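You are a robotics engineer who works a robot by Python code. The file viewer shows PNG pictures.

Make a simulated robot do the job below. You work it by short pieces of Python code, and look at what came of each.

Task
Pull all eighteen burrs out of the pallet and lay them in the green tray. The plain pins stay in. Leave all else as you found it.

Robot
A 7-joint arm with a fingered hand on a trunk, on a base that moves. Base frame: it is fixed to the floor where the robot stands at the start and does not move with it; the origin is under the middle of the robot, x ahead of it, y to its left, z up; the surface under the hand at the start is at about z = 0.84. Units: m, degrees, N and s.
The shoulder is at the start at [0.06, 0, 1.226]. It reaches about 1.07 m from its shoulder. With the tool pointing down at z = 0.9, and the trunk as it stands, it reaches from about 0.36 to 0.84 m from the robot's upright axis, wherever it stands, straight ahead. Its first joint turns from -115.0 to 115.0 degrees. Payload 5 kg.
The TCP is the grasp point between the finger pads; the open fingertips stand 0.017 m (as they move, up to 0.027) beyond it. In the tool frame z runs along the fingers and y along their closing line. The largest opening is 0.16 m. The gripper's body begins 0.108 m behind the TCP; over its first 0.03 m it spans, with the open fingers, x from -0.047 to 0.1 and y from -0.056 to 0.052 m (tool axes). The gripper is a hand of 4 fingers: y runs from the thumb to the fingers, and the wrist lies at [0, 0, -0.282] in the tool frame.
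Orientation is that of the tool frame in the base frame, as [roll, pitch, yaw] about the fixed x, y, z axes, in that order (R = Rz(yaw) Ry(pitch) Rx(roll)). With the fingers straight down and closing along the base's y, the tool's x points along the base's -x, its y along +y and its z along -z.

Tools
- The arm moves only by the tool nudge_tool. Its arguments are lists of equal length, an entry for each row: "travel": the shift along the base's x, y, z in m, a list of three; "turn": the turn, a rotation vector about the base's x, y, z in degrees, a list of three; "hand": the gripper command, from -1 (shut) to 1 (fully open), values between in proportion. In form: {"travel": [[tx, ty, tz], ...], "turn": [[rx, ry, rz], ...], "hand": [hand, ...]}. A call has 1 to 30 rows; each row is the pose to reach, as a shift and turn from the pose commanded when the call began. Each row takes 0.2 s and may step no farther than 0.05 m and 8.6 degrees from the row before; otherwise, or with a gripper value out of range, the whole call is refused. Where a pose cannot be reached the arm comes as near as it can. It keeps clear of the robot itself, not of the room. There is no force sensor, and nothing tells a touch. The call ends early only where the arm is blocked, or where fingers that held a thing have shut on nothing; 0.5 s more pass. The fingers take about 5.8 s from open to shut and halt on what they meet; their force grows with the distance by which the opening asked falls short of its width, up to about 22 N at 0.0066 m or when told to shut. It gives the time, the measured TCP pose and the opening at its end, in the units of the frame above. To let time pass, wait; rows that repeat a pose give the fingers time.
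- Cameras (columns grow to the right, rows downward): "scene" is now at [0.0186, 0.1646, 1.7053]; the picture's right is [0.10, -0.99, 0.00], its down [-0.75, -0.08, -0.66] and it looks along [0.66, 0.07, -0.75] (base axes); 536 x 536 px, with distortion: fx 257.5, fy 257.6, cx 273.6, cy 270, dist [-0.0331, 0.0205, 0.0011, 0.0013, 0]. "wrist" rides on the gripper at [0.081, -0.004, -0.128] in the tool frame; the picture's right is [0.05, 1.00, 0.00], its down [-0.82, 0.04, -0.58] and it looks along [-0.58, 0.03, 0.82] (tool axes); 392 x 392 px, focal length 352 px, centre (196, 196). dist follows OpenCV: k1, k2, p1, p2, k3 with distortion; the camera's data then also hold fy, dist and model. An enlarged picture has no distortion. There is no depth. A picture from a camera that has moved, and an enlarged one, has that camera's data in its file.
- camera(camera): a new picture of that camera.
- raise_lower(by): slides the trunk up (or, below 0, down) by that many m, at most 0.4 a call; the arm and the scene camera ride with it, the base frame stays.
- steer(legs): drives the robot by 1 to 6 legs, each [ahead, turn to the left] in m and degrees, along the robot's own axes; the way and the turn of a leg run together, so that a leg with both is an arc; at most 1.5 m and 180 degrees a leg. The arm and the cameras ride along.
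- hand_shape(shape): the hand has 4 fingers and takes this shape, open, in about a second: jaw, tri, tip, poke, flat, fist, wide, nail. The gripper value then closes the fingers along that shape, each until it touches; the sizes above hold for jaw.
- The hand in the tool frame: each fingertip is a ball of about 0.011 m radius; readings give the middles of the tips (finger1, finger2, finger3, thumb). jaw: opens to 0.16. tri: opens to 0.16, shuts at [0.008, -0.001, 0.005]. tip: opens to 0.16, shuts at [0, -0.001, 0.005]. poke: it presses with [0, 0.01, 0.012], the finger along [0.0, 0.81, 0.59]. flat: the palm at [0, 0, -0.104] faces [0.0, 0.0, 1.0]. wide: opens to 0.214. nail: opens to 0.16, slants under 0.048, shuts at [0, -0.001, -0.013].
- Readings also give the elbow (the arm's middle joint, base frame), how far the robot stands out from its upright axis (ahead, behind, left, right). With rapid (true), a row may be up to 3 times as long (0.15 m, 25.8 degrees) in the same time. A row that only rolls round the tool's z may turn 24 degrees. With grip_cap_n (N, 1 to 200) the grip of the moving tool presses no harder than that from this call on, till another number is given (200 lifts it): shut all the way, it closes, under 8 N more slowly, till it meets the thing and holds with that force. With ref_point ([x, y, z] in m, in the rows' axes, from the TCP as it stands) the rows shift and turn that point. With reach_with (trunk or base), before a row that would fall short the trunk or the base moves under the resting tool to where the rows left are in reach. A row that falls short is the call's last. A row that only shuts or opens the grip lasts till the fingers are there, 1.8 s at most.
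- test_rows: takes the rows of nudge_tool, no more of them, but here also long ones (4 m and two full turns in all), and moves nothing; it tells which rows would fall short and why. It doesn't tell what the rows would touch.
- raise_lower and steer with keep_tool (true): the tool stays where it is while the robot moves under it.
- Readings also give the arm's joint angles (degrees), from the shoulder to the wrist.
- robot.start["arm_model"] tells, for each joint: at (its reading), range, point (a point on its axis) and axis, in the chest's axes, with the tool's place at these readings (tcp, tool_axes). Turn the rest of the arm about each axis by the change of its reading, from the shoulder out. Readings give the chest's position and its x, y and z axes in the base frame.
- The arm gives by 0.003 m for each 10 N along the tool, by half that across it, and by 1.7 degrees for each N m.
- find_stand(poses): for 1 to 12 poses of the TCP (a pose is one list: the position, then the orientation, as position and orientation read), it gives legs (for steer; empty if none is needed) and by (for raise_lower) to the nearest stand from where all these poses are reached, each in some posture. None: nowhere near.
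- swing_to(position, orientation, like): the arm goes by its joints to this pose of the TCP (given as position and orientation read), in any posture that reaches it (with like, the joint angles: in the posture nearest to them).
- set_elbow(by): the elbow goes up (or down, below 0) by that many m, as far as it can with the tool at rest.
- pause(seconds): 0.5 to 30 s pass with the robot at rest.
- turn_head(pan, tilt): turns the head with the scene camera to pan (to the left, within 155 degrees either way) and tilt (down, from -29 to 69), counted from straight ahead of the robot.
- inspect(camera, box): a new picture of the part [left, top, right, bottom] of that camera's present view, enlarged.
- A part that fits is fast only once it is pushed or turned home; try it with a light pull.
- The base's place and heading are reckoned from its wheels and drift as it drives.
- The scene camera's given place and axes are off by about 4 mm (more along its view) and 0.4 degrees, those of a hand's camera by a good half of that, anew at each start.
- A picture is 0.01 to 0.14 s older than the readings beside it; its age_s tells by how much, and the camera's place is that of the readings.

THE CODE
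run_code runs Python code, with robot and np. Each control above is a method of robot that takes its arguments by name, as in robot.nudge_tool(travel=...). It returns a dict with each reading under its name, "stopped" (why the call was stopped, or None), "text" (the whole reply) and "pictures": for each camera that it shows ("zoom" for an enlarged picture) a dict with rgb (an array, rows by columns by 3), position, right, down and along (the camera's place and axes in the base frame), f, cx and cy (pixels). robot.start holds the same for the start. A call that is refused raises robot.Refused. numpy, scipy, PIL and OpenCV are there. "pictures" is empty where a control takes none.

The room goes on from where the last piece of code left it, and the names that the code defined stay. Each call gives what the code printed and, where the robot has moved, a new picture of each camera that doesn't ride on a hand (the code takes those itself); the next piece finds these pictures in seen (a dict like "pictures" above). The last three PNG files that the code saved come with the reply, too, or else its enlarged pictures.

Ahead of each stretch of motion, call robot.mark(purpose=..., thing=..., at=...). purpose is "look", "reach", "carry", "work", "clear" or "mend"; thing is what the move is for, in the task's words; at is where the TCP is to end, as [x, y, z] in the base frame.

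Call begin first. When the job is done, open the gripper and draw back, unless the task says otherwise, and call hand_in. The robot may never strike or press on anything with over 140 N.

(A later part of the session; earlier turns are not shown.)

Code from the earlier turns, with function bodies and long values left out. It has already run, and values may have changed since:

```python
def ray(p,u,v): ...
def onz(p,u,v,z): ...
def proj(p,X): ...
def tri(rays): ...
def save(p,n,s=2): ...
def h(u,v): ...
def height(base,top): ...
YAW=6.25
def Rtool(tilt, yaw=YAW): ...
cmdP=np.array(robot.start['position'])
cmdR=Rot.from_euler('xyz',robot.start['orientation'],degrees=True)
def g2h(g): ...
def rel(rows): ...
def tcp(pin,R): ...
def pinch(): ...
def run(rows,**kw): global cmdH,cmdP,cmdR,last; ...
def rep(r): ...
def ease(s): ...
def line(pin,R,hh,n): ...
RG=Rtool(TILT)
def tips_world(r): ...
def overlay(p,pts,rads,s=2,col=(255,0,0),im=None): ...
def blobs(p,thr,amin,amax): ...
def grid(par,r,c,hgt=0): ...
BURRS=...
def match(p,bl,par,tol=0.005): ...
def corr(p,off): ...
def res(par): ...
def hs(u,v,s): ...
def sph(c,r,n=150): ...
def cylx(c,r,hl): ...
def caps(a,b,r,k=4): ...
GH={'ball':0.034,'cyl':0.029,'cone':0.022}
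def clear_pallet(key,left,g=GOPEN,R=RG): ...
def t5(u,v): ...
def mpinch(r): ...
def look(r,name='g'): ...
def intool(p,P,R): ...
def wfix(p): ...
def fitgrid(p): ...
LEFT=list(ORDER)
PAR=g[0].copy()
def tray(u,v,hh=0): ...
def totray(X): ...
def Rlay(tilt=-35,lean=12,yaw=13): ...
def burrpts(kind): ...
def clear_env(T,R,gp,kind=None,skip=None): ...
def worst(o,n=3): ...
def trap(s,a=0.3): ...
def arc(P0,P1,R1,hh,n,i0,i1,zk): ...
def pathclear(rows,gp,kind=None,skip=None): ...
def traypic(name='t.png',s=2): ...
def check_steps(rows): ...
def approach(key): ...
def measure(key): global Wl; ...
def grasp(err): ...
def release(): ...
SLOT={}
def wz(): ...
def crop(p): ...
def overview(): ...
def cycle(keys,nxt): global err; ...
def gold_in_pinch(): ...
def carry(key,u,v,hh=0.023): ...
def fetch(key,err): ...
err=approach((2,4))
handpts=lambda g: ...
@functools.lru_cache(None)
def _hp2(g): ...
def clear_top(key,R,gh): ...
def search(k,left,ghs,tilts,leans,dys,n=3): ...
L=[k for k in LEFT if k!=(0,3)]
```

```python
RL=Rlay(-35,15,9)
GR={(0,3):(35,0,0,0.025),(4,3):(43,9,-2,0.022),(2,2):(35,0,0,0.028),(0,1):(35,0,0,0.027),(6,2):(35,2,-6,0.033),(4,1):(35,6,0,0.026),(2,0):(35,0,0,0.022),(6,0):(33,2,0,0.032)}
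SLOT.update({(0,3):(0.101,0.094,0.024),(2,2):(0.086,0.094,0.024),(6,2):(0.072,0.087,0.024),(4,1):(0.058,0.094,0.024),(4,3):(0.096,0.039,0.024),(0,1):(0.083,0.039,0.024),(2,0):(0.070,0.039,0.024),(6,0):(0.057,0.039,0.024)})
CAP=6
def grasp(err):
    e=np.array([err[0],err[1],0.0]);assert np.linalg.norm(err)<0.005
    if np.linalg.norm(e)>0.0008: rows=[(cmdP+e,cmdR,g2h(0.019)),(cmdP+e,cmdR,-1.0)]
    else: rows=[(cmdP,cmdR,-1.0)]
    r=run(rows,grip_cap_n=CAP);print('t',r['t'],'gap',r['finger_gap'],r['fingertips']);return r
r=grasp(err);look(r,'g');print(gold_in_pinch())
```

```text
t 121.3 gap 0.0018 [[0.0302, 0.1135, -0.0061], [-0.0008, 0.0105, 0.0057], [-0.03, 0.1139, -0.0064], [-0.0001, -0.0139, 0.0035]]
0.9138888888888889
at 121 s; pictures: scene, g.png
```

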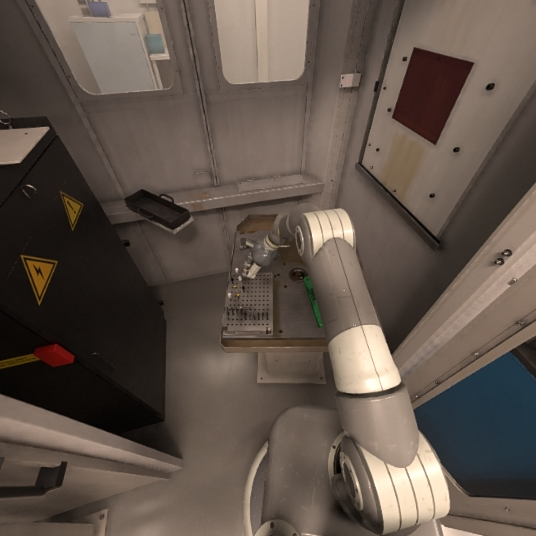

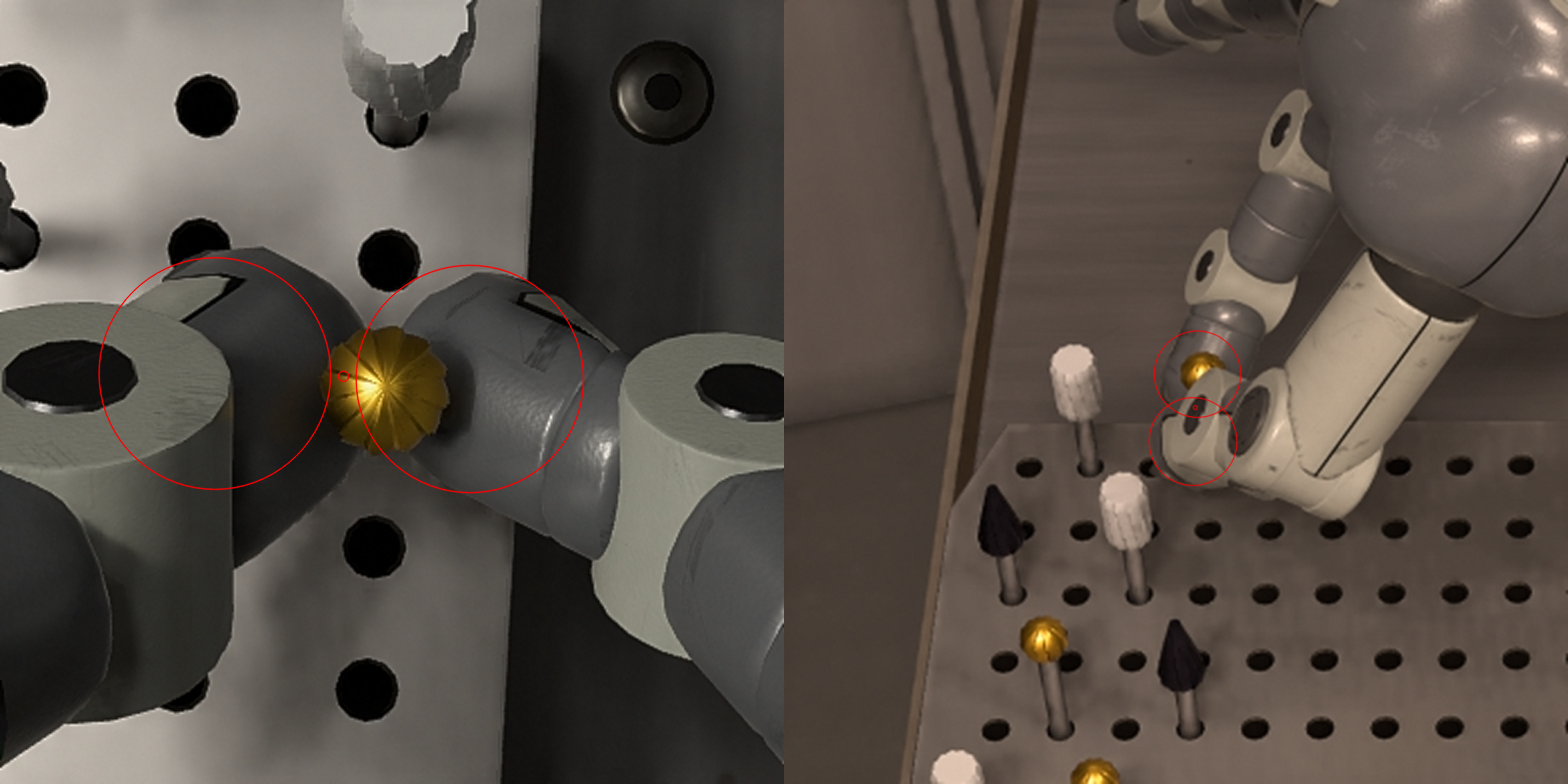

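```python
r=carry((0,3),*SLOT[(0,3)]);print(r['fingertips']);release();tp=traypic('t.png',2)
_approach=approach
def approach(key):
    global RG
    tilt,lean,dy,gh=GR[key];RG=Rlay(tilt,lean,YAW+dy);GH[BURRS[key]]=gh
    return _approach(key)
err=approach((4,3));look(last,'g');
```

```text
t 125.3 err mm [-0.5 -0.2  0.1] rot [ 0.04 -0.07  0.02] gap 0.0007 tips [-0.0008, 0.0105, 0.0057] [0.0001, -0.0126, 0.0033] q [-54.8, 64.2, -47.4, 109.5, 8.9, 19.1, 7.3] elbow [0.2899, 0.2778, 1.3682]
[[0.0302, 0.0984, 0.0031], [-0.0008, 0.0105, 0.0057], [-0.0304, 0.0995, 0.0033], [0.0001, -0.0126, 0.0033]]
t 126.7 gap 0.022
t 130.7 err mm [0.6 0.1 0.6] rot [ 0.2  -0.17 -0.14] gap 0.0218 tips [-0.0006, 0.022, 0.0072] [0.0001, -0.0244, 0.0044] q [1.1, 54.4, 21.6, 99.0, 51.4, 33.3, -60.1] elbow [0.3975, 0.0102, 1.4199]
(4, 3) cone holes 36 res 0.16 offset mm [-0.6  0.3 -0.8] yaw 5.93
at 131 s; pictures: scene, t.png, g.png
```

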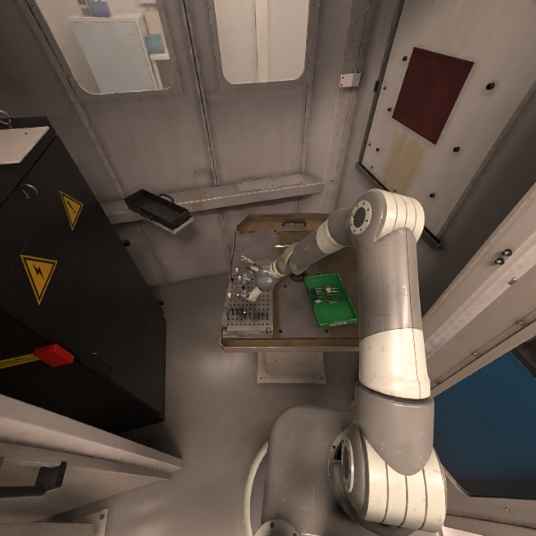

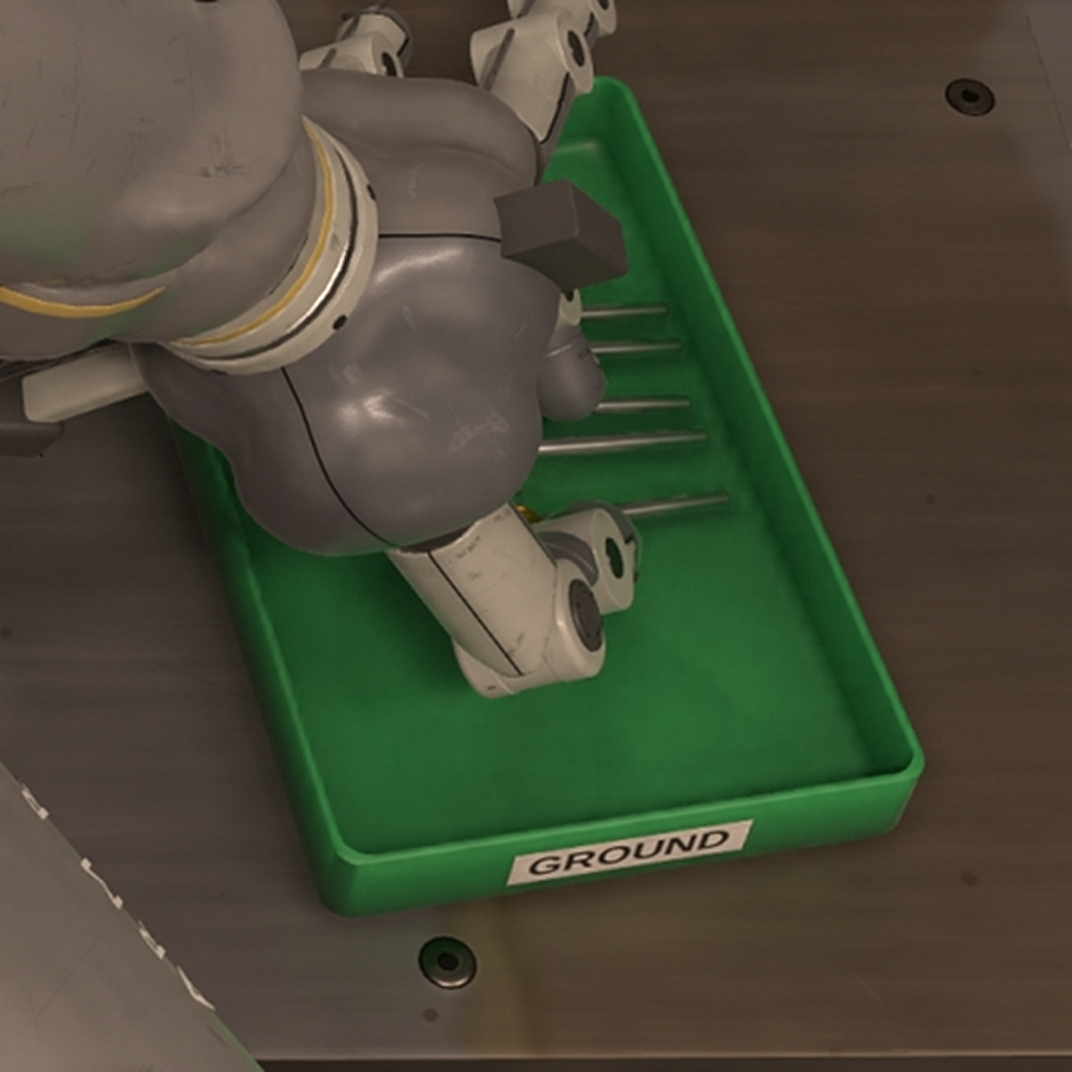

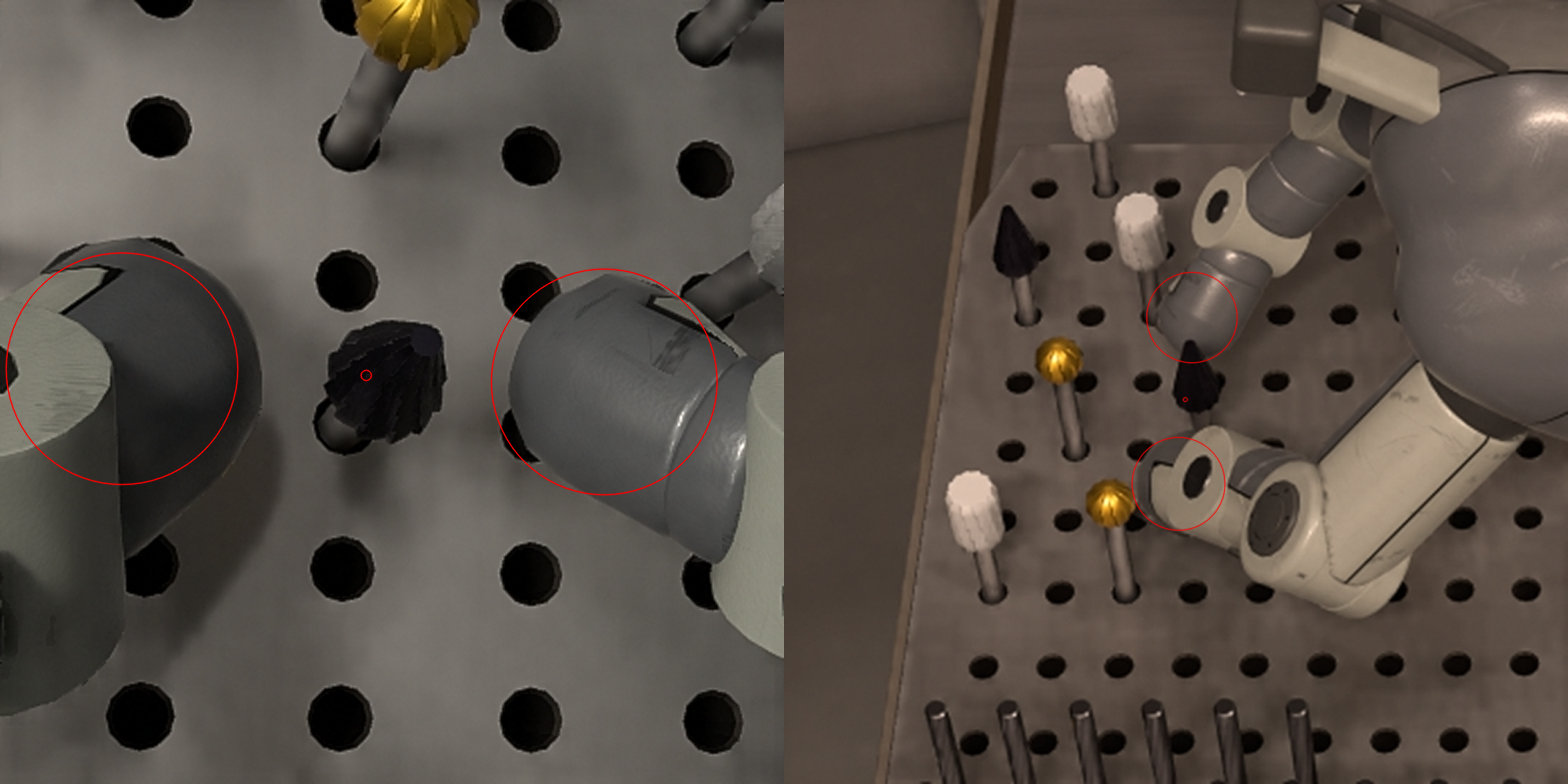

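```python
CAP=8
def grasp(err):
    e=np.array(err,float);assert np.linalg.norm(err)<0.005
    if np.linalg.norm(e)>0.0009: rows=[(cmdP+e,cmdR,g2h(0.019)),(cmdP+e,cmdR,-1.0)]
    else: rows=[(cmdP,cmdR,-1.0)]
    r=run(rows,grip_cap_n=CAP);print('t',r['t'],'gap',r['finger_gap'],r['fingertips']);return r
r=grasp(err);look(r,'g');tp=overview()
```

```text
t 132.4 gap 0.0089 [[0.0301, 0.1095, -0.0033], [0.0001, 0.0127, 0.0055], [-0.0299, 0.1081, -0.0022], [0.0003, -0.0173, 0.0038]]
at 132 s; pictures: scene, g.png, t.png
```

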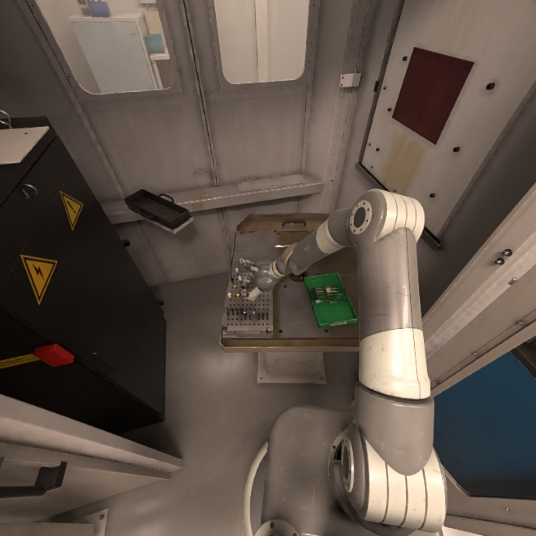

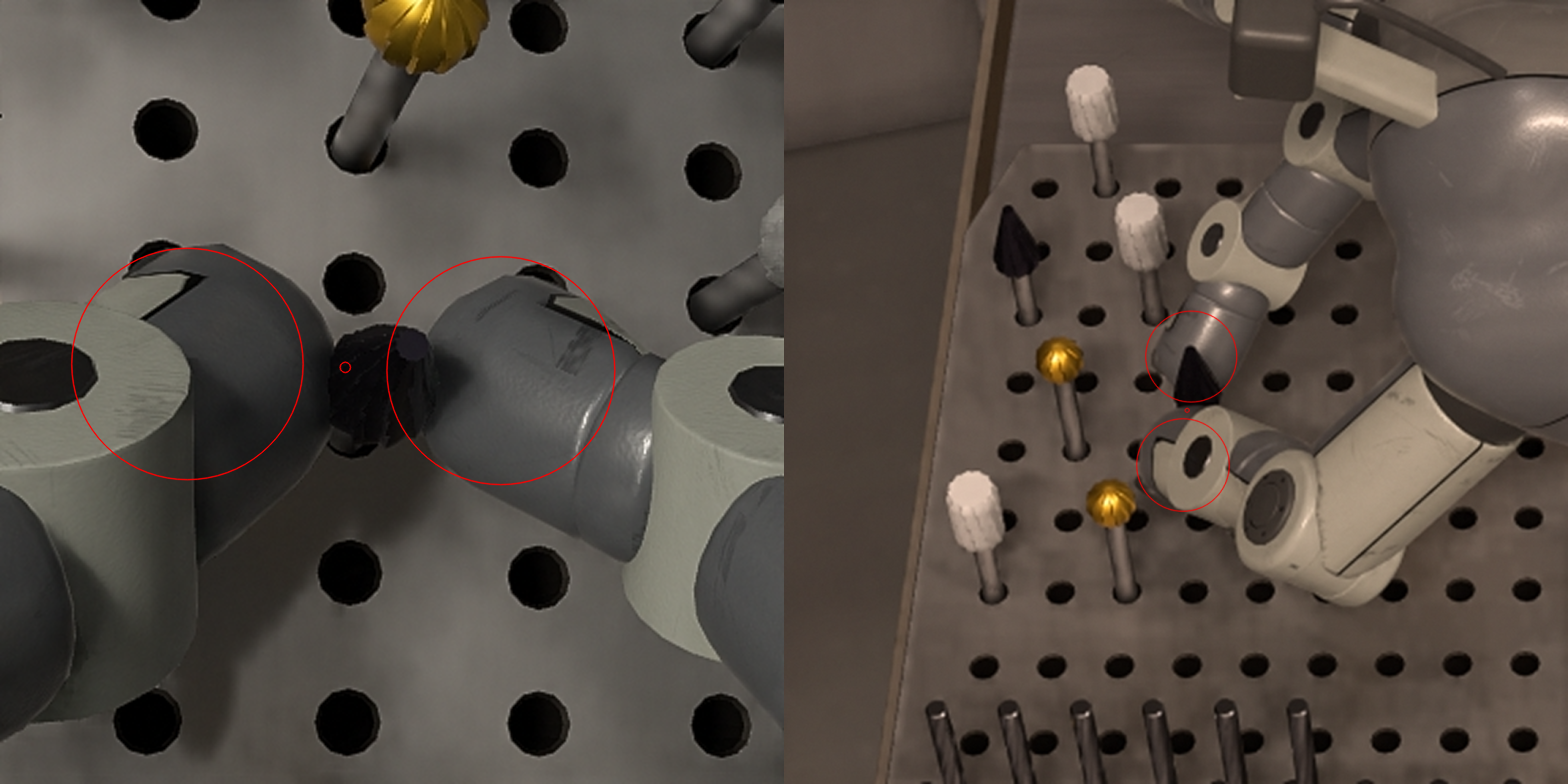

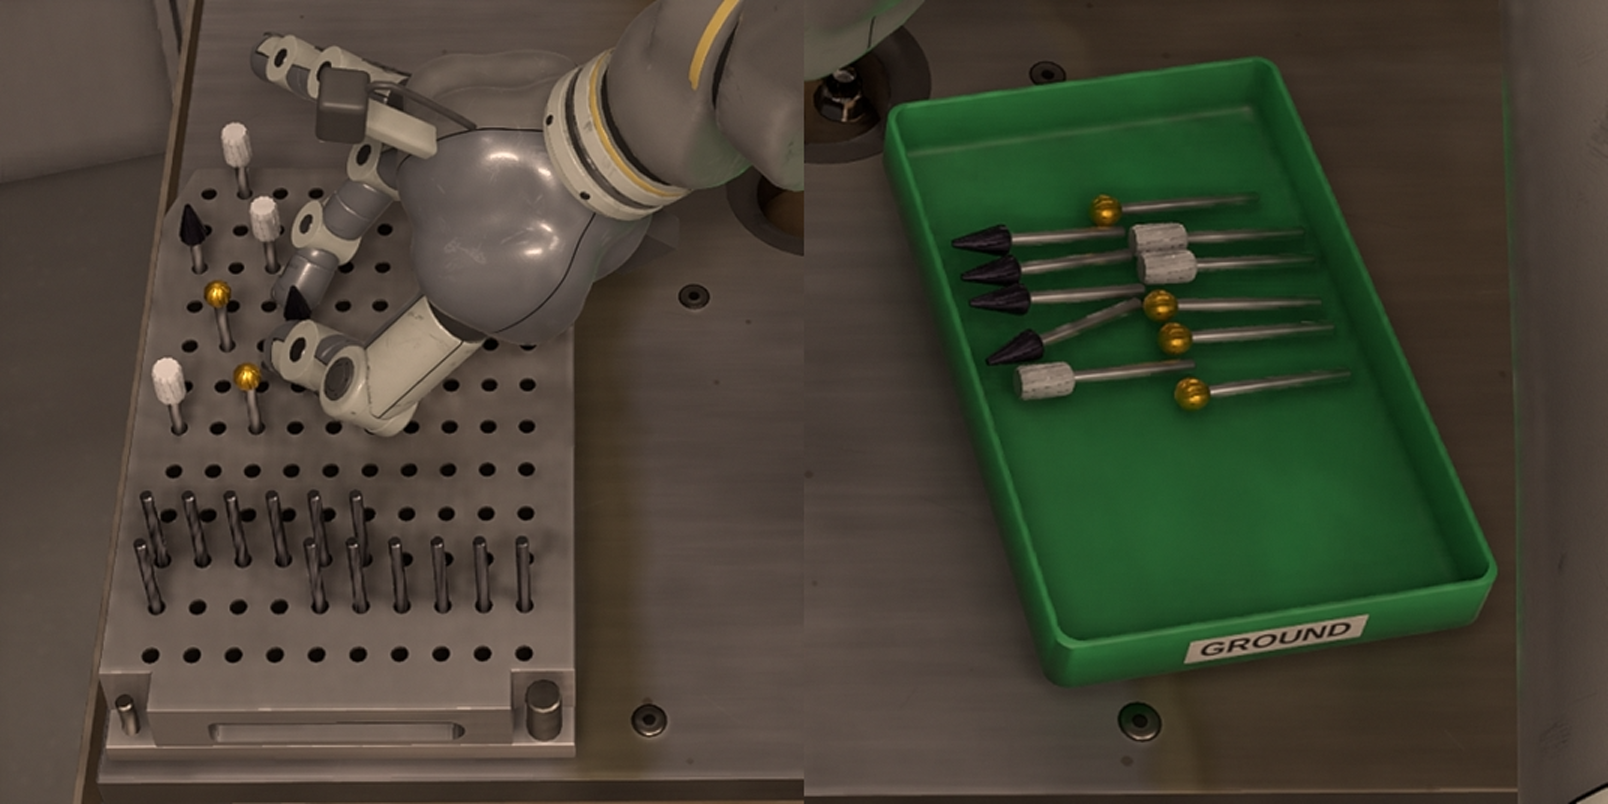

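```python
RL=Rlay(-30,15,10)
r=carry((4,3),0.096,0.038,0.024);release()
RL=Rlay(-35,15,9)
err=approach((2,2))
tp=cycle([(2,2),(0,1)],(6,2))
```

```text
t 136.4 err mm [ 1.   1.2 -0.2] rot [-0.03  0.34 -0.09] gap 0.0084 tips [0.0001, 0.0127, 0.0055] [0.0003, -0.018, 0.0036] q [-57.8, 60.2, -45.3, 112.0, 13.3, 19.0, 3.5] elbow [0.2697, 0.2809, 1.3952]
t 137.9 gap 0.0229
t 141.7 err mm [0.4 1.1 0.4] rot [0.29 0.11 0.11] gap 0.0229 tips [-0.0001, 0.0221, 0.0056] [0.0002, -0.0235, 0.004] q [-19.5, 57.2, -1.6, 79.7, 36.8, 55.8, -39.8] elbow [0.3908, 0.1161, 1.4012]
(2, 2) cyl holes 34 res 0.14 offset mm [-0.3 -0.5 -0.2] yaw 5.8
t 143.2 gap 0.0092 [[0.0298, 0.1128, -0.0047], [-0.0003, 0.0132, 0.0058], [-0.0301, 0.1128, -0.0048], [-0.0006, -0.0171, 0.0042]]
t 147.2 err mm [0.6 1.  2. ] rot [0.05 0.18 0.25] gap 0.0092 tips [-0.0003, 0.0132, 0.0058] [-0.0006, -0.0171, 0.0042] q [-55.9, 63.7, -47.7, 112.1, 11.2, 17.4, 5.8] elbow [0.2853, 0.2794, 1.3734]
t 148.7 gap 0.0232
t 152.7 err mm [ 0.1 -0.1 -0.5] rot [-0.    0.    0.25] gap 0.0239 tips [0.0, 0.0226, 0.0063] [0.0, -0.0237, 0.0034] q [-20.4, 63.4, -2.5, 66.8, 31.8, 61.3, -34.9] elbow [0.3993, 0.1219, 1.3644]
(0, 1) cyl holes 18 res 0.11 offset mm [-0.2 -0.5 -0.3] yaw 5.51
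t 154.2 gap 0.0083 [[0.0296, 0.109, -0.0016], [-0.0002, 0.0136, 0.006], [-0.0294, 0.1128, -0.0046], [0.0006, -0.0165, 0.0039]]
t 158.3 err mm [-1.  -0.1 -0. ] rot [-0.15  0.26  0.1 ] gap 0.008 tips [-0.0002, 0.0136, 0.006] [0.0007, -0.0167, 0.0041] q [-63.4, 64.6, -48.9, 112.0, 10.6, 22.8, 9.3] elbow [0.2482, 0.3087, 1.3686]
t 159.8 gap 0.0228
t 163.7 err mm [ 0.8 -0.2 -0.1] rot [-0.18  0.19  0.09] gap 0.0228 tips [-0.0005, 0.0218, 0.0066] [0.0002, -0.0254, 0.0043] q [-16.9, 46.1, 5.5, 103.5, 53.5, 36.9, -45.5] elbow [0.3502, 0.0915, 1.464]
(6, 2) ball holes 49 res 0.18 offset mm [-0.2 -0.1  0.3] yaw 5.7
at 164 s; pictures: scene, g.png, g2.png, t.png
```

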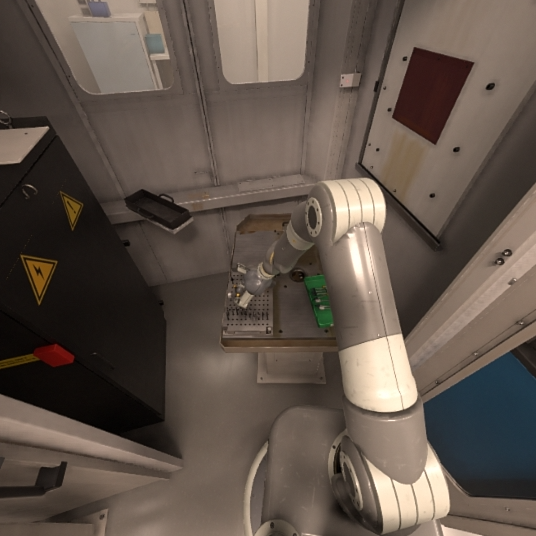

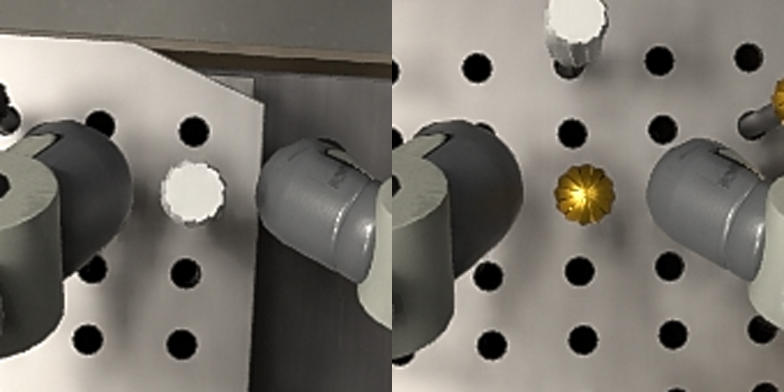

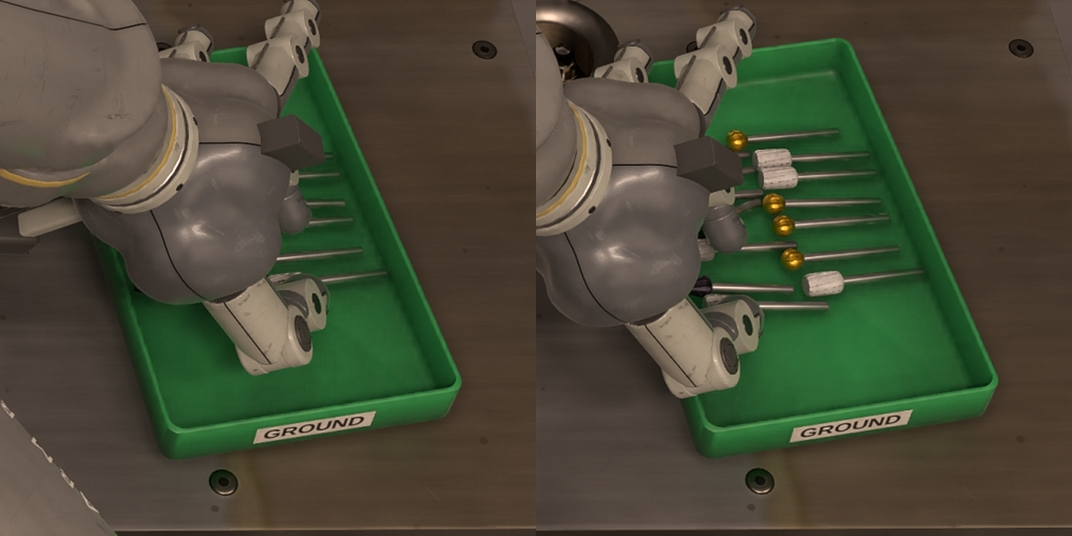

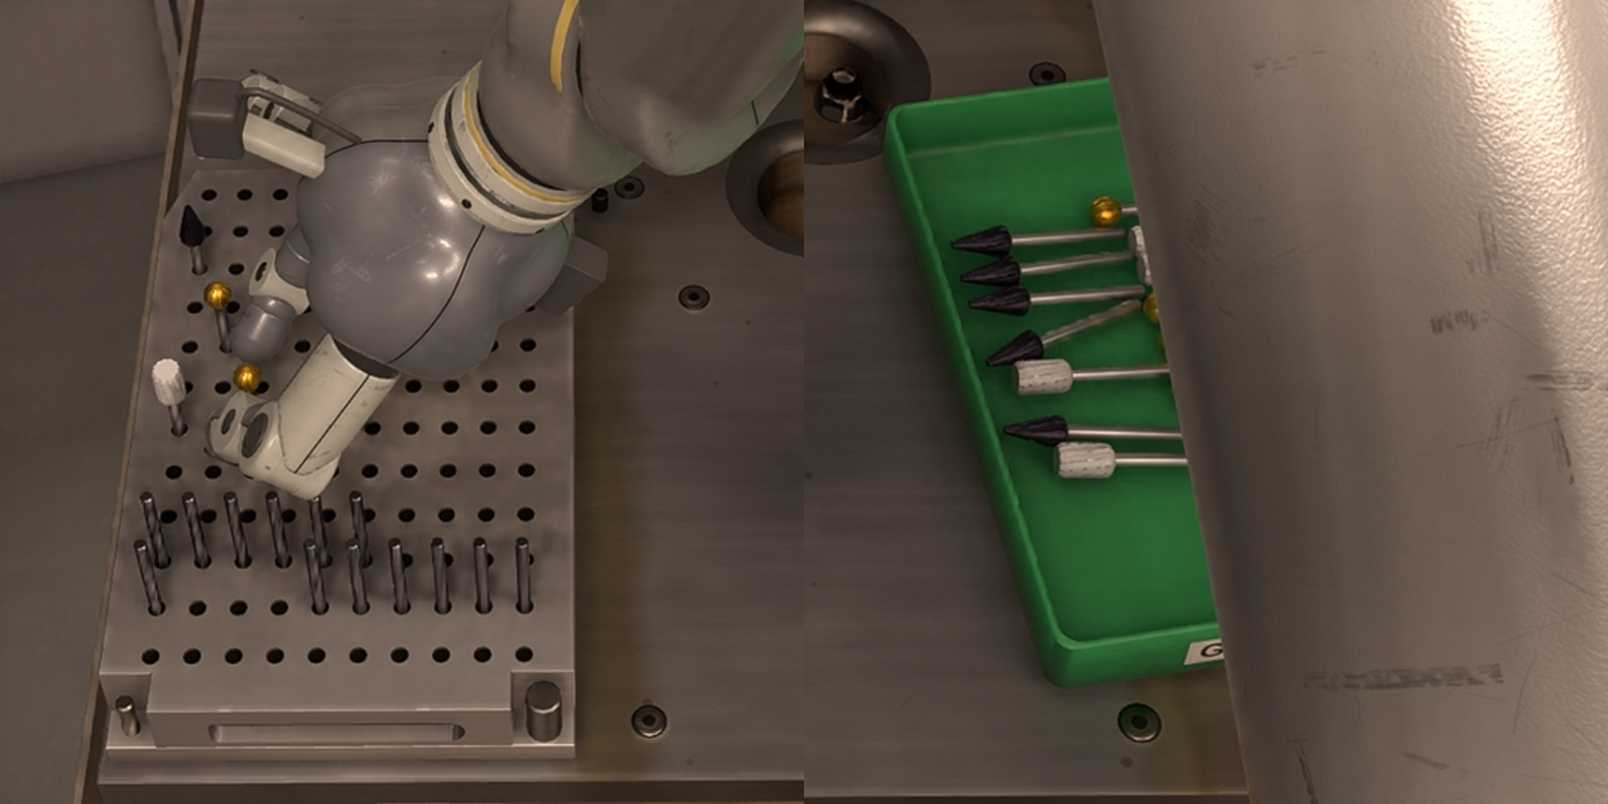

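```python
r=grasp(err);look(r,'g');print(gold_in_pinch())
for uv in [(828-536,307),(793-536,290),(825-536,283),(922-536,272)]: print(totray(onz(tp,*uv,0.847)))
print(totray(onz(tp,*hs(1085-804,459,1.5),0.8485)))
```

```text
t 165.2 gap 0.0064 [[0.0297, 0.1086, -0.002], [0.0001, 0.0088, 0.0045], [-0.0298, 0.1121, -0.005], [-0.0001, -0.0154, 0.003]]
0.9138888888888889
[0.071  0.0904 0.004 ]
[0.084  0.0759 0.004 ]
[0.0854 0.0936 0.004 ]
[0.0833 0.1457 0.004 ]
[0.0799 0.037  0.0055]
at 165 s; pictures: scene, g.png
```

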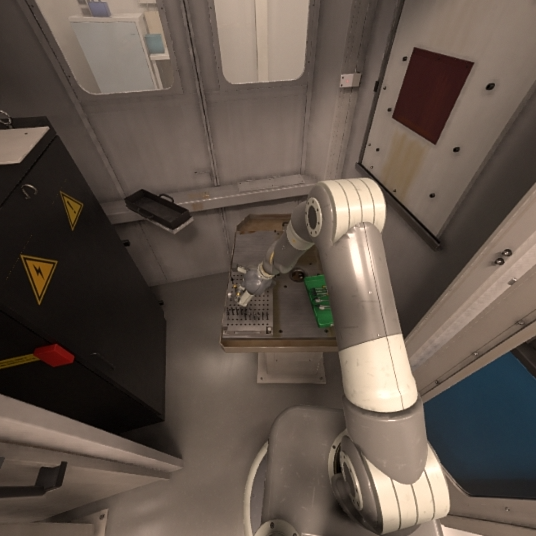

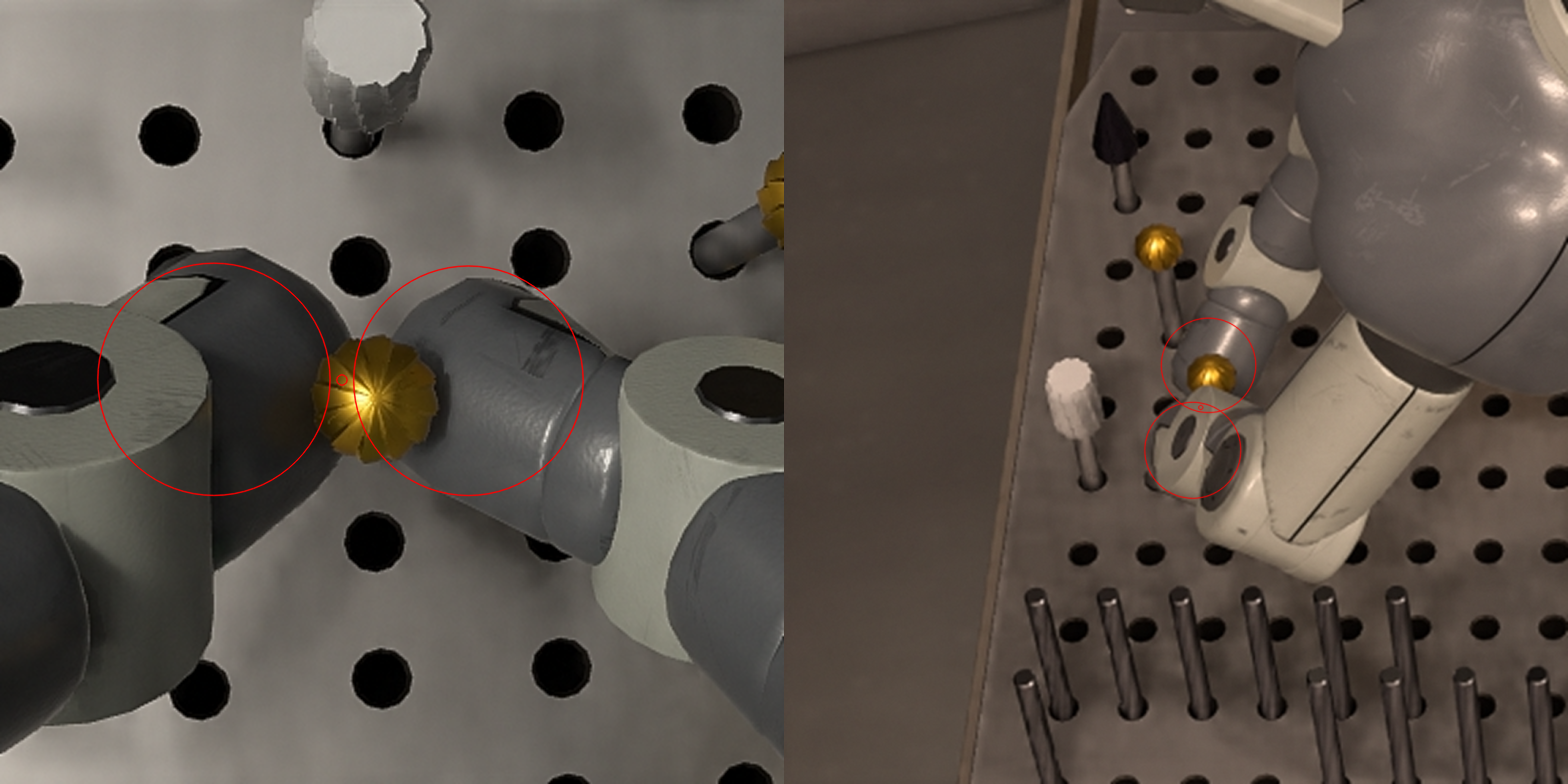

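```python
GH['ball']=0.027
def minh(u,v,R_,kind):
    for hh in np.arange(0.022,0.045,0.001):
        o=clear_env(tcp(tray(u,v,hh),R_),R_,0.025,kind);o['spare/floor']-=0.0115 if u<0.1 else 0
        if min(o.values())>0.003: return round(hh,3),worst(o,2)
for u,v in ((0.060,0.093),(0.052,0.093),(0.046,0.093),(0.052,0.040),(0.047,0.040),(0.188,0.05),(0.192,0.06)):
    for a in ((-35,15,9),(-30,11,9),(-30,15,18)):
        print(u,v,a,minh(u,v,Rlay(*a),'ball'))
```

```text
0.06 0.093 (-35, 15, 9) (np.float64(0.024), [('thumb/floor', 3.5), ('thumb/wall', 5.4)])
0.06 0.093 (-30, 11, 9) (np.float64(0.026), [('burr/floor', 3.7), ('spare/floor', 5.9)])
0.06 0.093 (-30, 15, 18) (np.float64(0.026), [('burr/floor', 3.8), ('thumb/floor', 5.3)])
0.052 0.093 (-35, 15, 9) (np.float64(0.031), [('thumb/wall', 3.0), ('burr/wall', 5.8)])
0.052 0.093 (-30, 11, 9) (np.float64(0.027), [('thumb/wall', 3.3), ('burr/floor', 4.7)])
0.052 0.093 (-30, 15, 18) (np.float64(0.034), [('thumb/wall', 3.8), ('burr/wall', 7.6)])
0.046 0.093 (-35, 15, 9) (np.float64(0.037), [('thumb/wall', 3.7), ('burr/wall', 5.8)])
0.046 0.093 (-30, 11, 9) (np.float64(0.032), [('thumb/wall', 3.3), ('burr/wall', 7.4)])
0.046 0.093 (-30, 15, 18) (np.float64(0.036), [('thumb/wall', 3.1), ('burr/wall', 7.6)])
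0.052 0.04 (-35, 15, 9) (np.float64(0.031), [('thumb/wall', 3.0), ('thumb/floor', 10.5)])
0.052 0.04 (-30, 11, 9) (np.float64(0.027), [('thumb/wall', 3.3), ('burr/floor', 4.7)])
0.052 0.04 (-30, 15, 18) (np.float64(0.034), [('thumb/wall', 3.8), ('spare/wall', 8.3)])
0.047 0.04 (-35, 15, 9) (np.float64(0.036), [('thumb/wall', 3.1), ('thumb/floor', 15.5)])
0.047 0.04 (-30, 11, 9) (np.float64(0.032), [('thumb/wall', 3.4), ('burr/floor', 9.7)])
0.047 0.04 (-30, 15, 18) (np.float64(0.036), [('thumb/wall', 3.4), ('spare/wall', 10.3)])
0.188 0.05 (-35, 15, 9) (np.float64(0.025), [('finger/wall', 3.2), ('thumb/floor', 4.5)])
0.188 0.05 (-30, 11, 9) (np.float64(0.027), [('finger/wall', 3.1), ('burr/floor', 4.7)])
0.188 0.05 (-30, 15, 18) (np.float64(0.026), [('finger/wall', 3.8), ('burr/floor', 3.8)])
0.192 0.06 (-35, 15, 9) (np.float64(0.033), [('finger/wall', 3.1), ('thumb/floor', 12.5)])
0.192 0.06 (-30, 11, 9) (np.float64(0.035), [('finger/wall', 3.3), ('burr/floor', 12.7)])
0.192 0.06 (-30, 15, 18) (np.float64(0.034), [('finger/wall', 3.1), ('burr/floor', 11.8)])
at 165 s; pictures: none, as the robot has not moved
```

```python
RL=Rlay(-33,15,17)
r=carry((6,2),0.188,0.048,0.026);release();tp=traypic('t0.png',1)
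RL=Rlay(-35,15,9)
SLOT[(4,1)]=(0.058,0.093,0.024);SLOT[(2,0)]=(0.066,0.038,0.024);SLOT[(6,0)]=(0.052,0.040,0.029)
err=approach((4,1))
def fetch(key,err):
    r=grasp(err)
    assert (0.005<r['finger_gap']<0.014) or (BURRS[key]=='ball' and r['finger_gap']>0.0005 and gold_in_pinch()>0.85),'odd grip'
    carry(key,*SLOT[key]);release()
tp=cycle([(4,1)],(2,0))
```

```text
t 169.2 err mm [ 0.1  1.  -0. ] rot [-0.07  0.09  0.08] gap 0.0055 tips [0.0001, 0.0088, 0.0045] [-0.0006, -0.0143, 0.003] q [-52.6, 65.8, -45.4, 96.9, 7.4, 24.6, 0.6] elbow [0.3025, 0.2738, 1.3604]
t 170.7 gap 0.0237
t 174.8 err mm [0.6 1.1 1.5] rot [-0.18 -0.02 -0.03] gap 0.0238 tips [-0.0005, 0.0226, 0.0066] [0.0008, -0.0243, 0.0035] q [-16.8, 51.1, 6.4, 93.8, 45.9, 39.0, -45.3] elbow [0.3705, 0.0971, 1.438]
(4, 1) ball holes 33 res 0.22 offset mm [-0.6 -0.9 -1.1] yaw 5.71
t 176.7 gap 0.0025 [[0.0297, 0.111, -0.0028], [-0.0002, 0.0102, 0.0063], [-0.0301, 0.1124, -0.0042], [-0.0002, -0.0139, 0.0038]]
Traceback (most recent call last):
  File "code40", line 10, in <module>
    tp=cycle([(4,1)],(2,0))
  File "code19", line 5, in cycle
    fetch(k,err)
    ~~~~~^^^^^^^
  File "code40", line 8, in fetch
    assert (0.005<r['finger_gap']<0.014) or (BURRS[key]=='ball' and r['finger_gap']>0.0005 and gold_in_pinch()>0.85),'odd grip'
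           ^^^^^^^^^^^^^^^^^^^^^^^^^^^^^^^^^^^^^^^^^^^^^^^^^^^^^^^^^^^^^^^^^^^^^^^^^^^^^^^^^^^^^^^^^^^^^^^^^^^^^^^^^
AssertionError: odd grip
at 177 s; pictures: scene, t0.png
```

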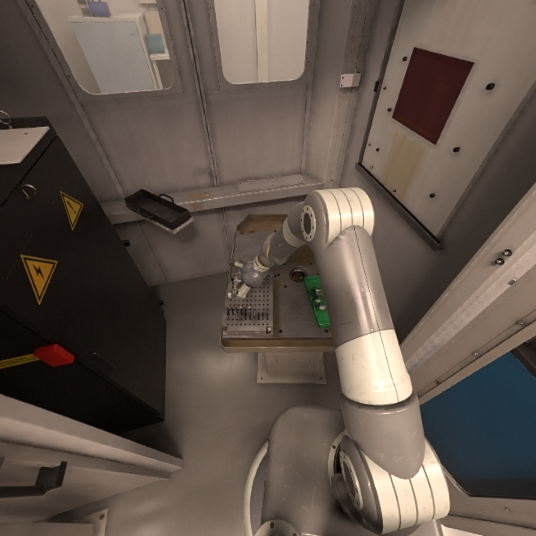

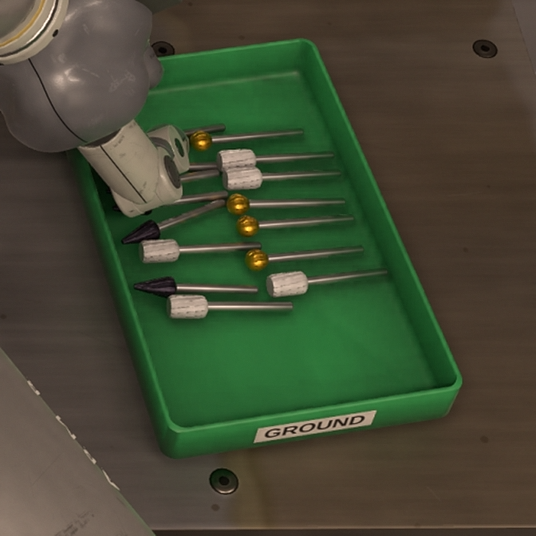

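```python
print(gold_in_pinch());look(last,'g');print(measure((4,1)))
```

```text
0.825
(4, 1) ball holes 30 res 0.21 offset mm [0.1 0.2 0.1] yaw 5.85
[0.0001 0.0002 0.0001]
at 177 s; pictures: g.png
```

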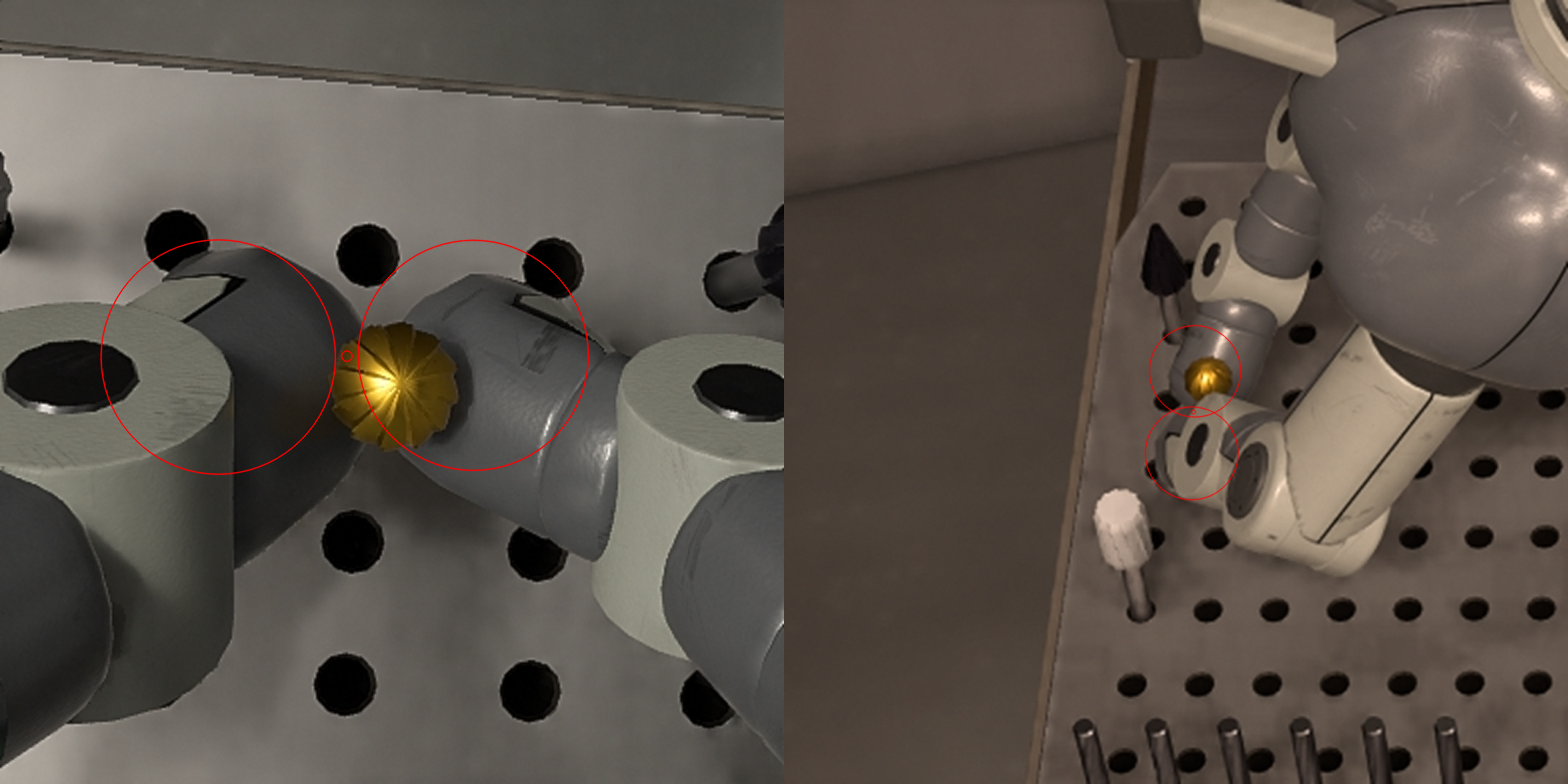

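```python
r=carry((4,1),*SLOT[(4,1)]);release()
PAR[:3]+=np.array([-0.0003,-0.0003,-0.0005])
err=approach((2,0))
tp=cycle([(2,0)],(6,0))
```

```text
t 180.7 err mm [1.6 1.  0.3] rot [-0.06 -0.07  0.12] gap 0.002 tips [-0.0002, 0.0102, 0.0063] [0.0, -0.0127, 0.0046] q [-58.0, 62.6, -47.9, 117.2, 13.5, 13.7, 6.2] elbow [0.2744, 0.2877, 1.3793]
t 182.2 gap 0.0237
t 186.3 err mm [0.3 0.9 0.3] rot [-0.19 -0.1   0.19] gap 0.0238 tips [-0.0003, 0.0223, 0.0054] [-0.0005, -0.0236, 0.0034] q [-22.7, 58.7, -2.1, 77.4, 37.5, 54.7, -37.0] elbow [0.3822, 0.1349, 1.3931]
(2, 0) cone holes 25 res 0.17 offset mm [ 0.  -0.  -0.5] yaw 5.57
t 187.8 gap 0.008 [[0.0294, 0.113, -0.006], [0.0003, 0.0124, 0.0058], [-0.031, 0.1137, -0.0065], [0.0007, -0.0166, 0.0036]]
t 191.9 err mm [ 0.4  1.5 -0.6] rot [-0.06 -0.15  0.08] gap 0.0079 tips [0.0003, 0.0124, 0.0058] [0.0007, -0.0166, 0.0036] q [-65.1, 64.2, -49.2, 115.1, 13.3, 20.4, 8.8] elbow [0.2402, 0.3142, 1.3717]
t 193.4 gap 0.024
t 197.2 err mm [ 1.4  0.3 -1. ] rot [-0.05 -0.19 -0.07] gap 0.0242 tips [-0.0002, 0.022, 0.0058] [0.0, -0.0253, 0.0039] q [-24.2, 47.9, 0.6, 98.3, 48.2, 41.4, -42.8] elbow [0.3432, 0.1312, 1.4552]
(6, 0) cyl holes 37 res 0.15 offset mm [-0.4 -0.1  0.8] yaw 5.85
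at 197 s; pictures: scene, g.png, g2.png, t.png
```

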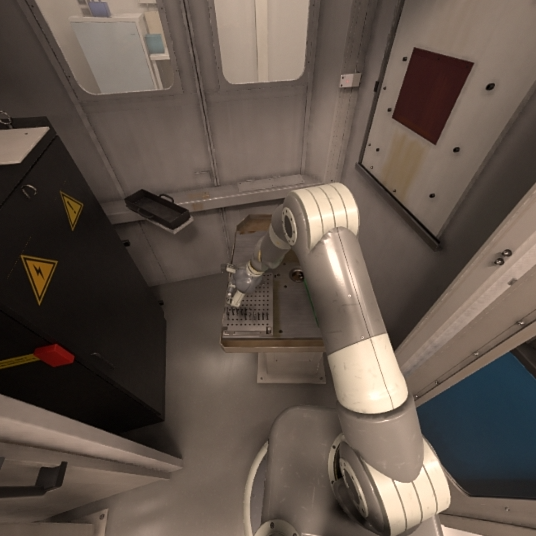

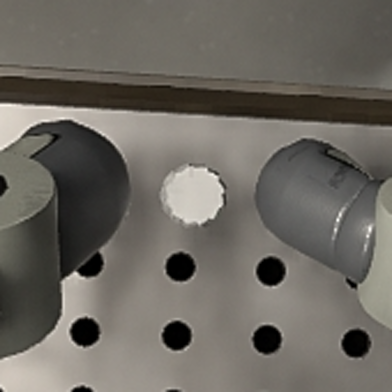

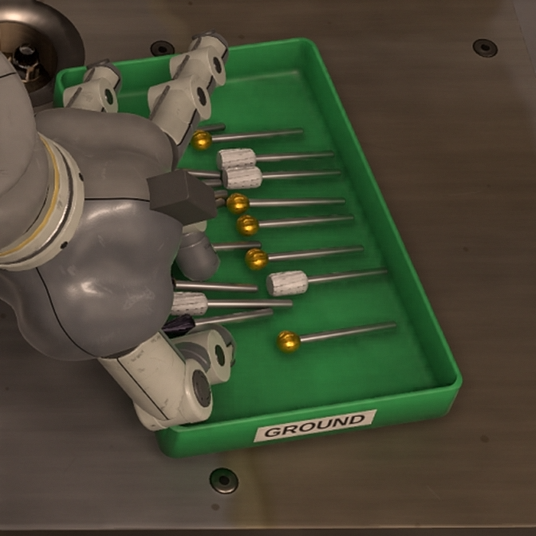

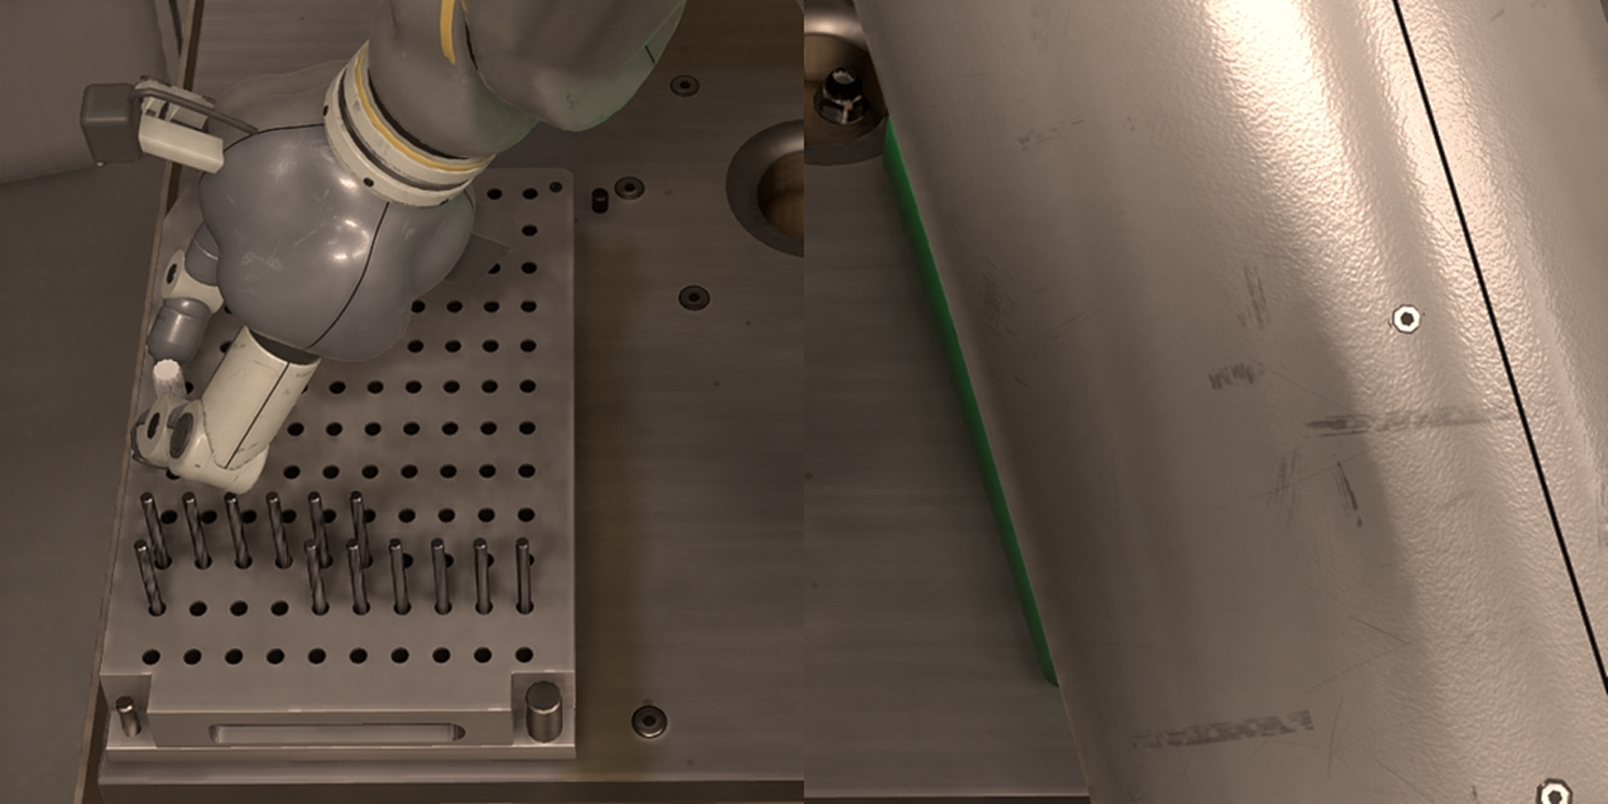

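```python
print('ball',totray(onz(tp,289,341,0.8485)),'cone',totray(onz(tp,188,325,0.8485)),totray(onz(tp,271,312,0.846)))
for u,v in ((0.052,0.043),(0.053,0.046)):
  for a in ((-33,12,0),(-32,12,-2),(-30,11,0)):
    R_=Rlay(*a);m=minh(u,v,R_,'cyl');dn=(R_*RG.inv()).apply([0,0,-1])
    print(u,v,a,m,totray(tray(u,v,m[0])+dn*0.04),totray(tray(u,v,m[0])+dn*0.053))
```

```text
ball [0.0512 0.0819 0.0055] cone [0.069  0.0342 0.0055] [0.0708 0.0793 0.003 ]
0.052 0.043 (-33, 12, 0) (np.float64(0.027), [('burr/floor', 3.4), ('thumb/wall', 4.9)]) [0.0442 0.0787 0.0108] [0.0416 0.0903 0.0055]
0.052 0.043 (-32, 12, -2) (np.float64(0.028), [('burr/floor', 3.6), ('thumb/wall', 4.8)]) [0.0431 0.0782 0.0112] [0.0403 0.0896 0.0057]
0.052 0.043 (-30, 11, 0) (np.float64(0.03), [('burr/floor', 4.0), ('thumb/wall', 8.3)]) [0.0445 0.0779 0.0119] [0.042  0.0892 0.006 ]
0.053 0.046 (-33, 12, 0) (np.float64(0.027), [('burr/floor', 3.4), ('thumb/wall', 7.2)]) [0.0452 0.0817 0.0108] [0.0426 0.0933 0.0055]
0.053 0.046 (-32, 12, -2) (np.float64(0.028), [('burr/floor', 3.6), ('thumb/wall', 7.1)]) [0.0441 0.0812 0.0112] [0.0413 0.0926 0.0057]
0.053 0.046 (-30, 11, 0) (np.float64(0.03), [('burr/floor', 4.0), ('thumb/wall', 9.4)]) [0.0455 0.0809 0.0119] [0.043  0.0922 0.006 ]
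at 197 s; pictures: none, as the robot has not moved
```

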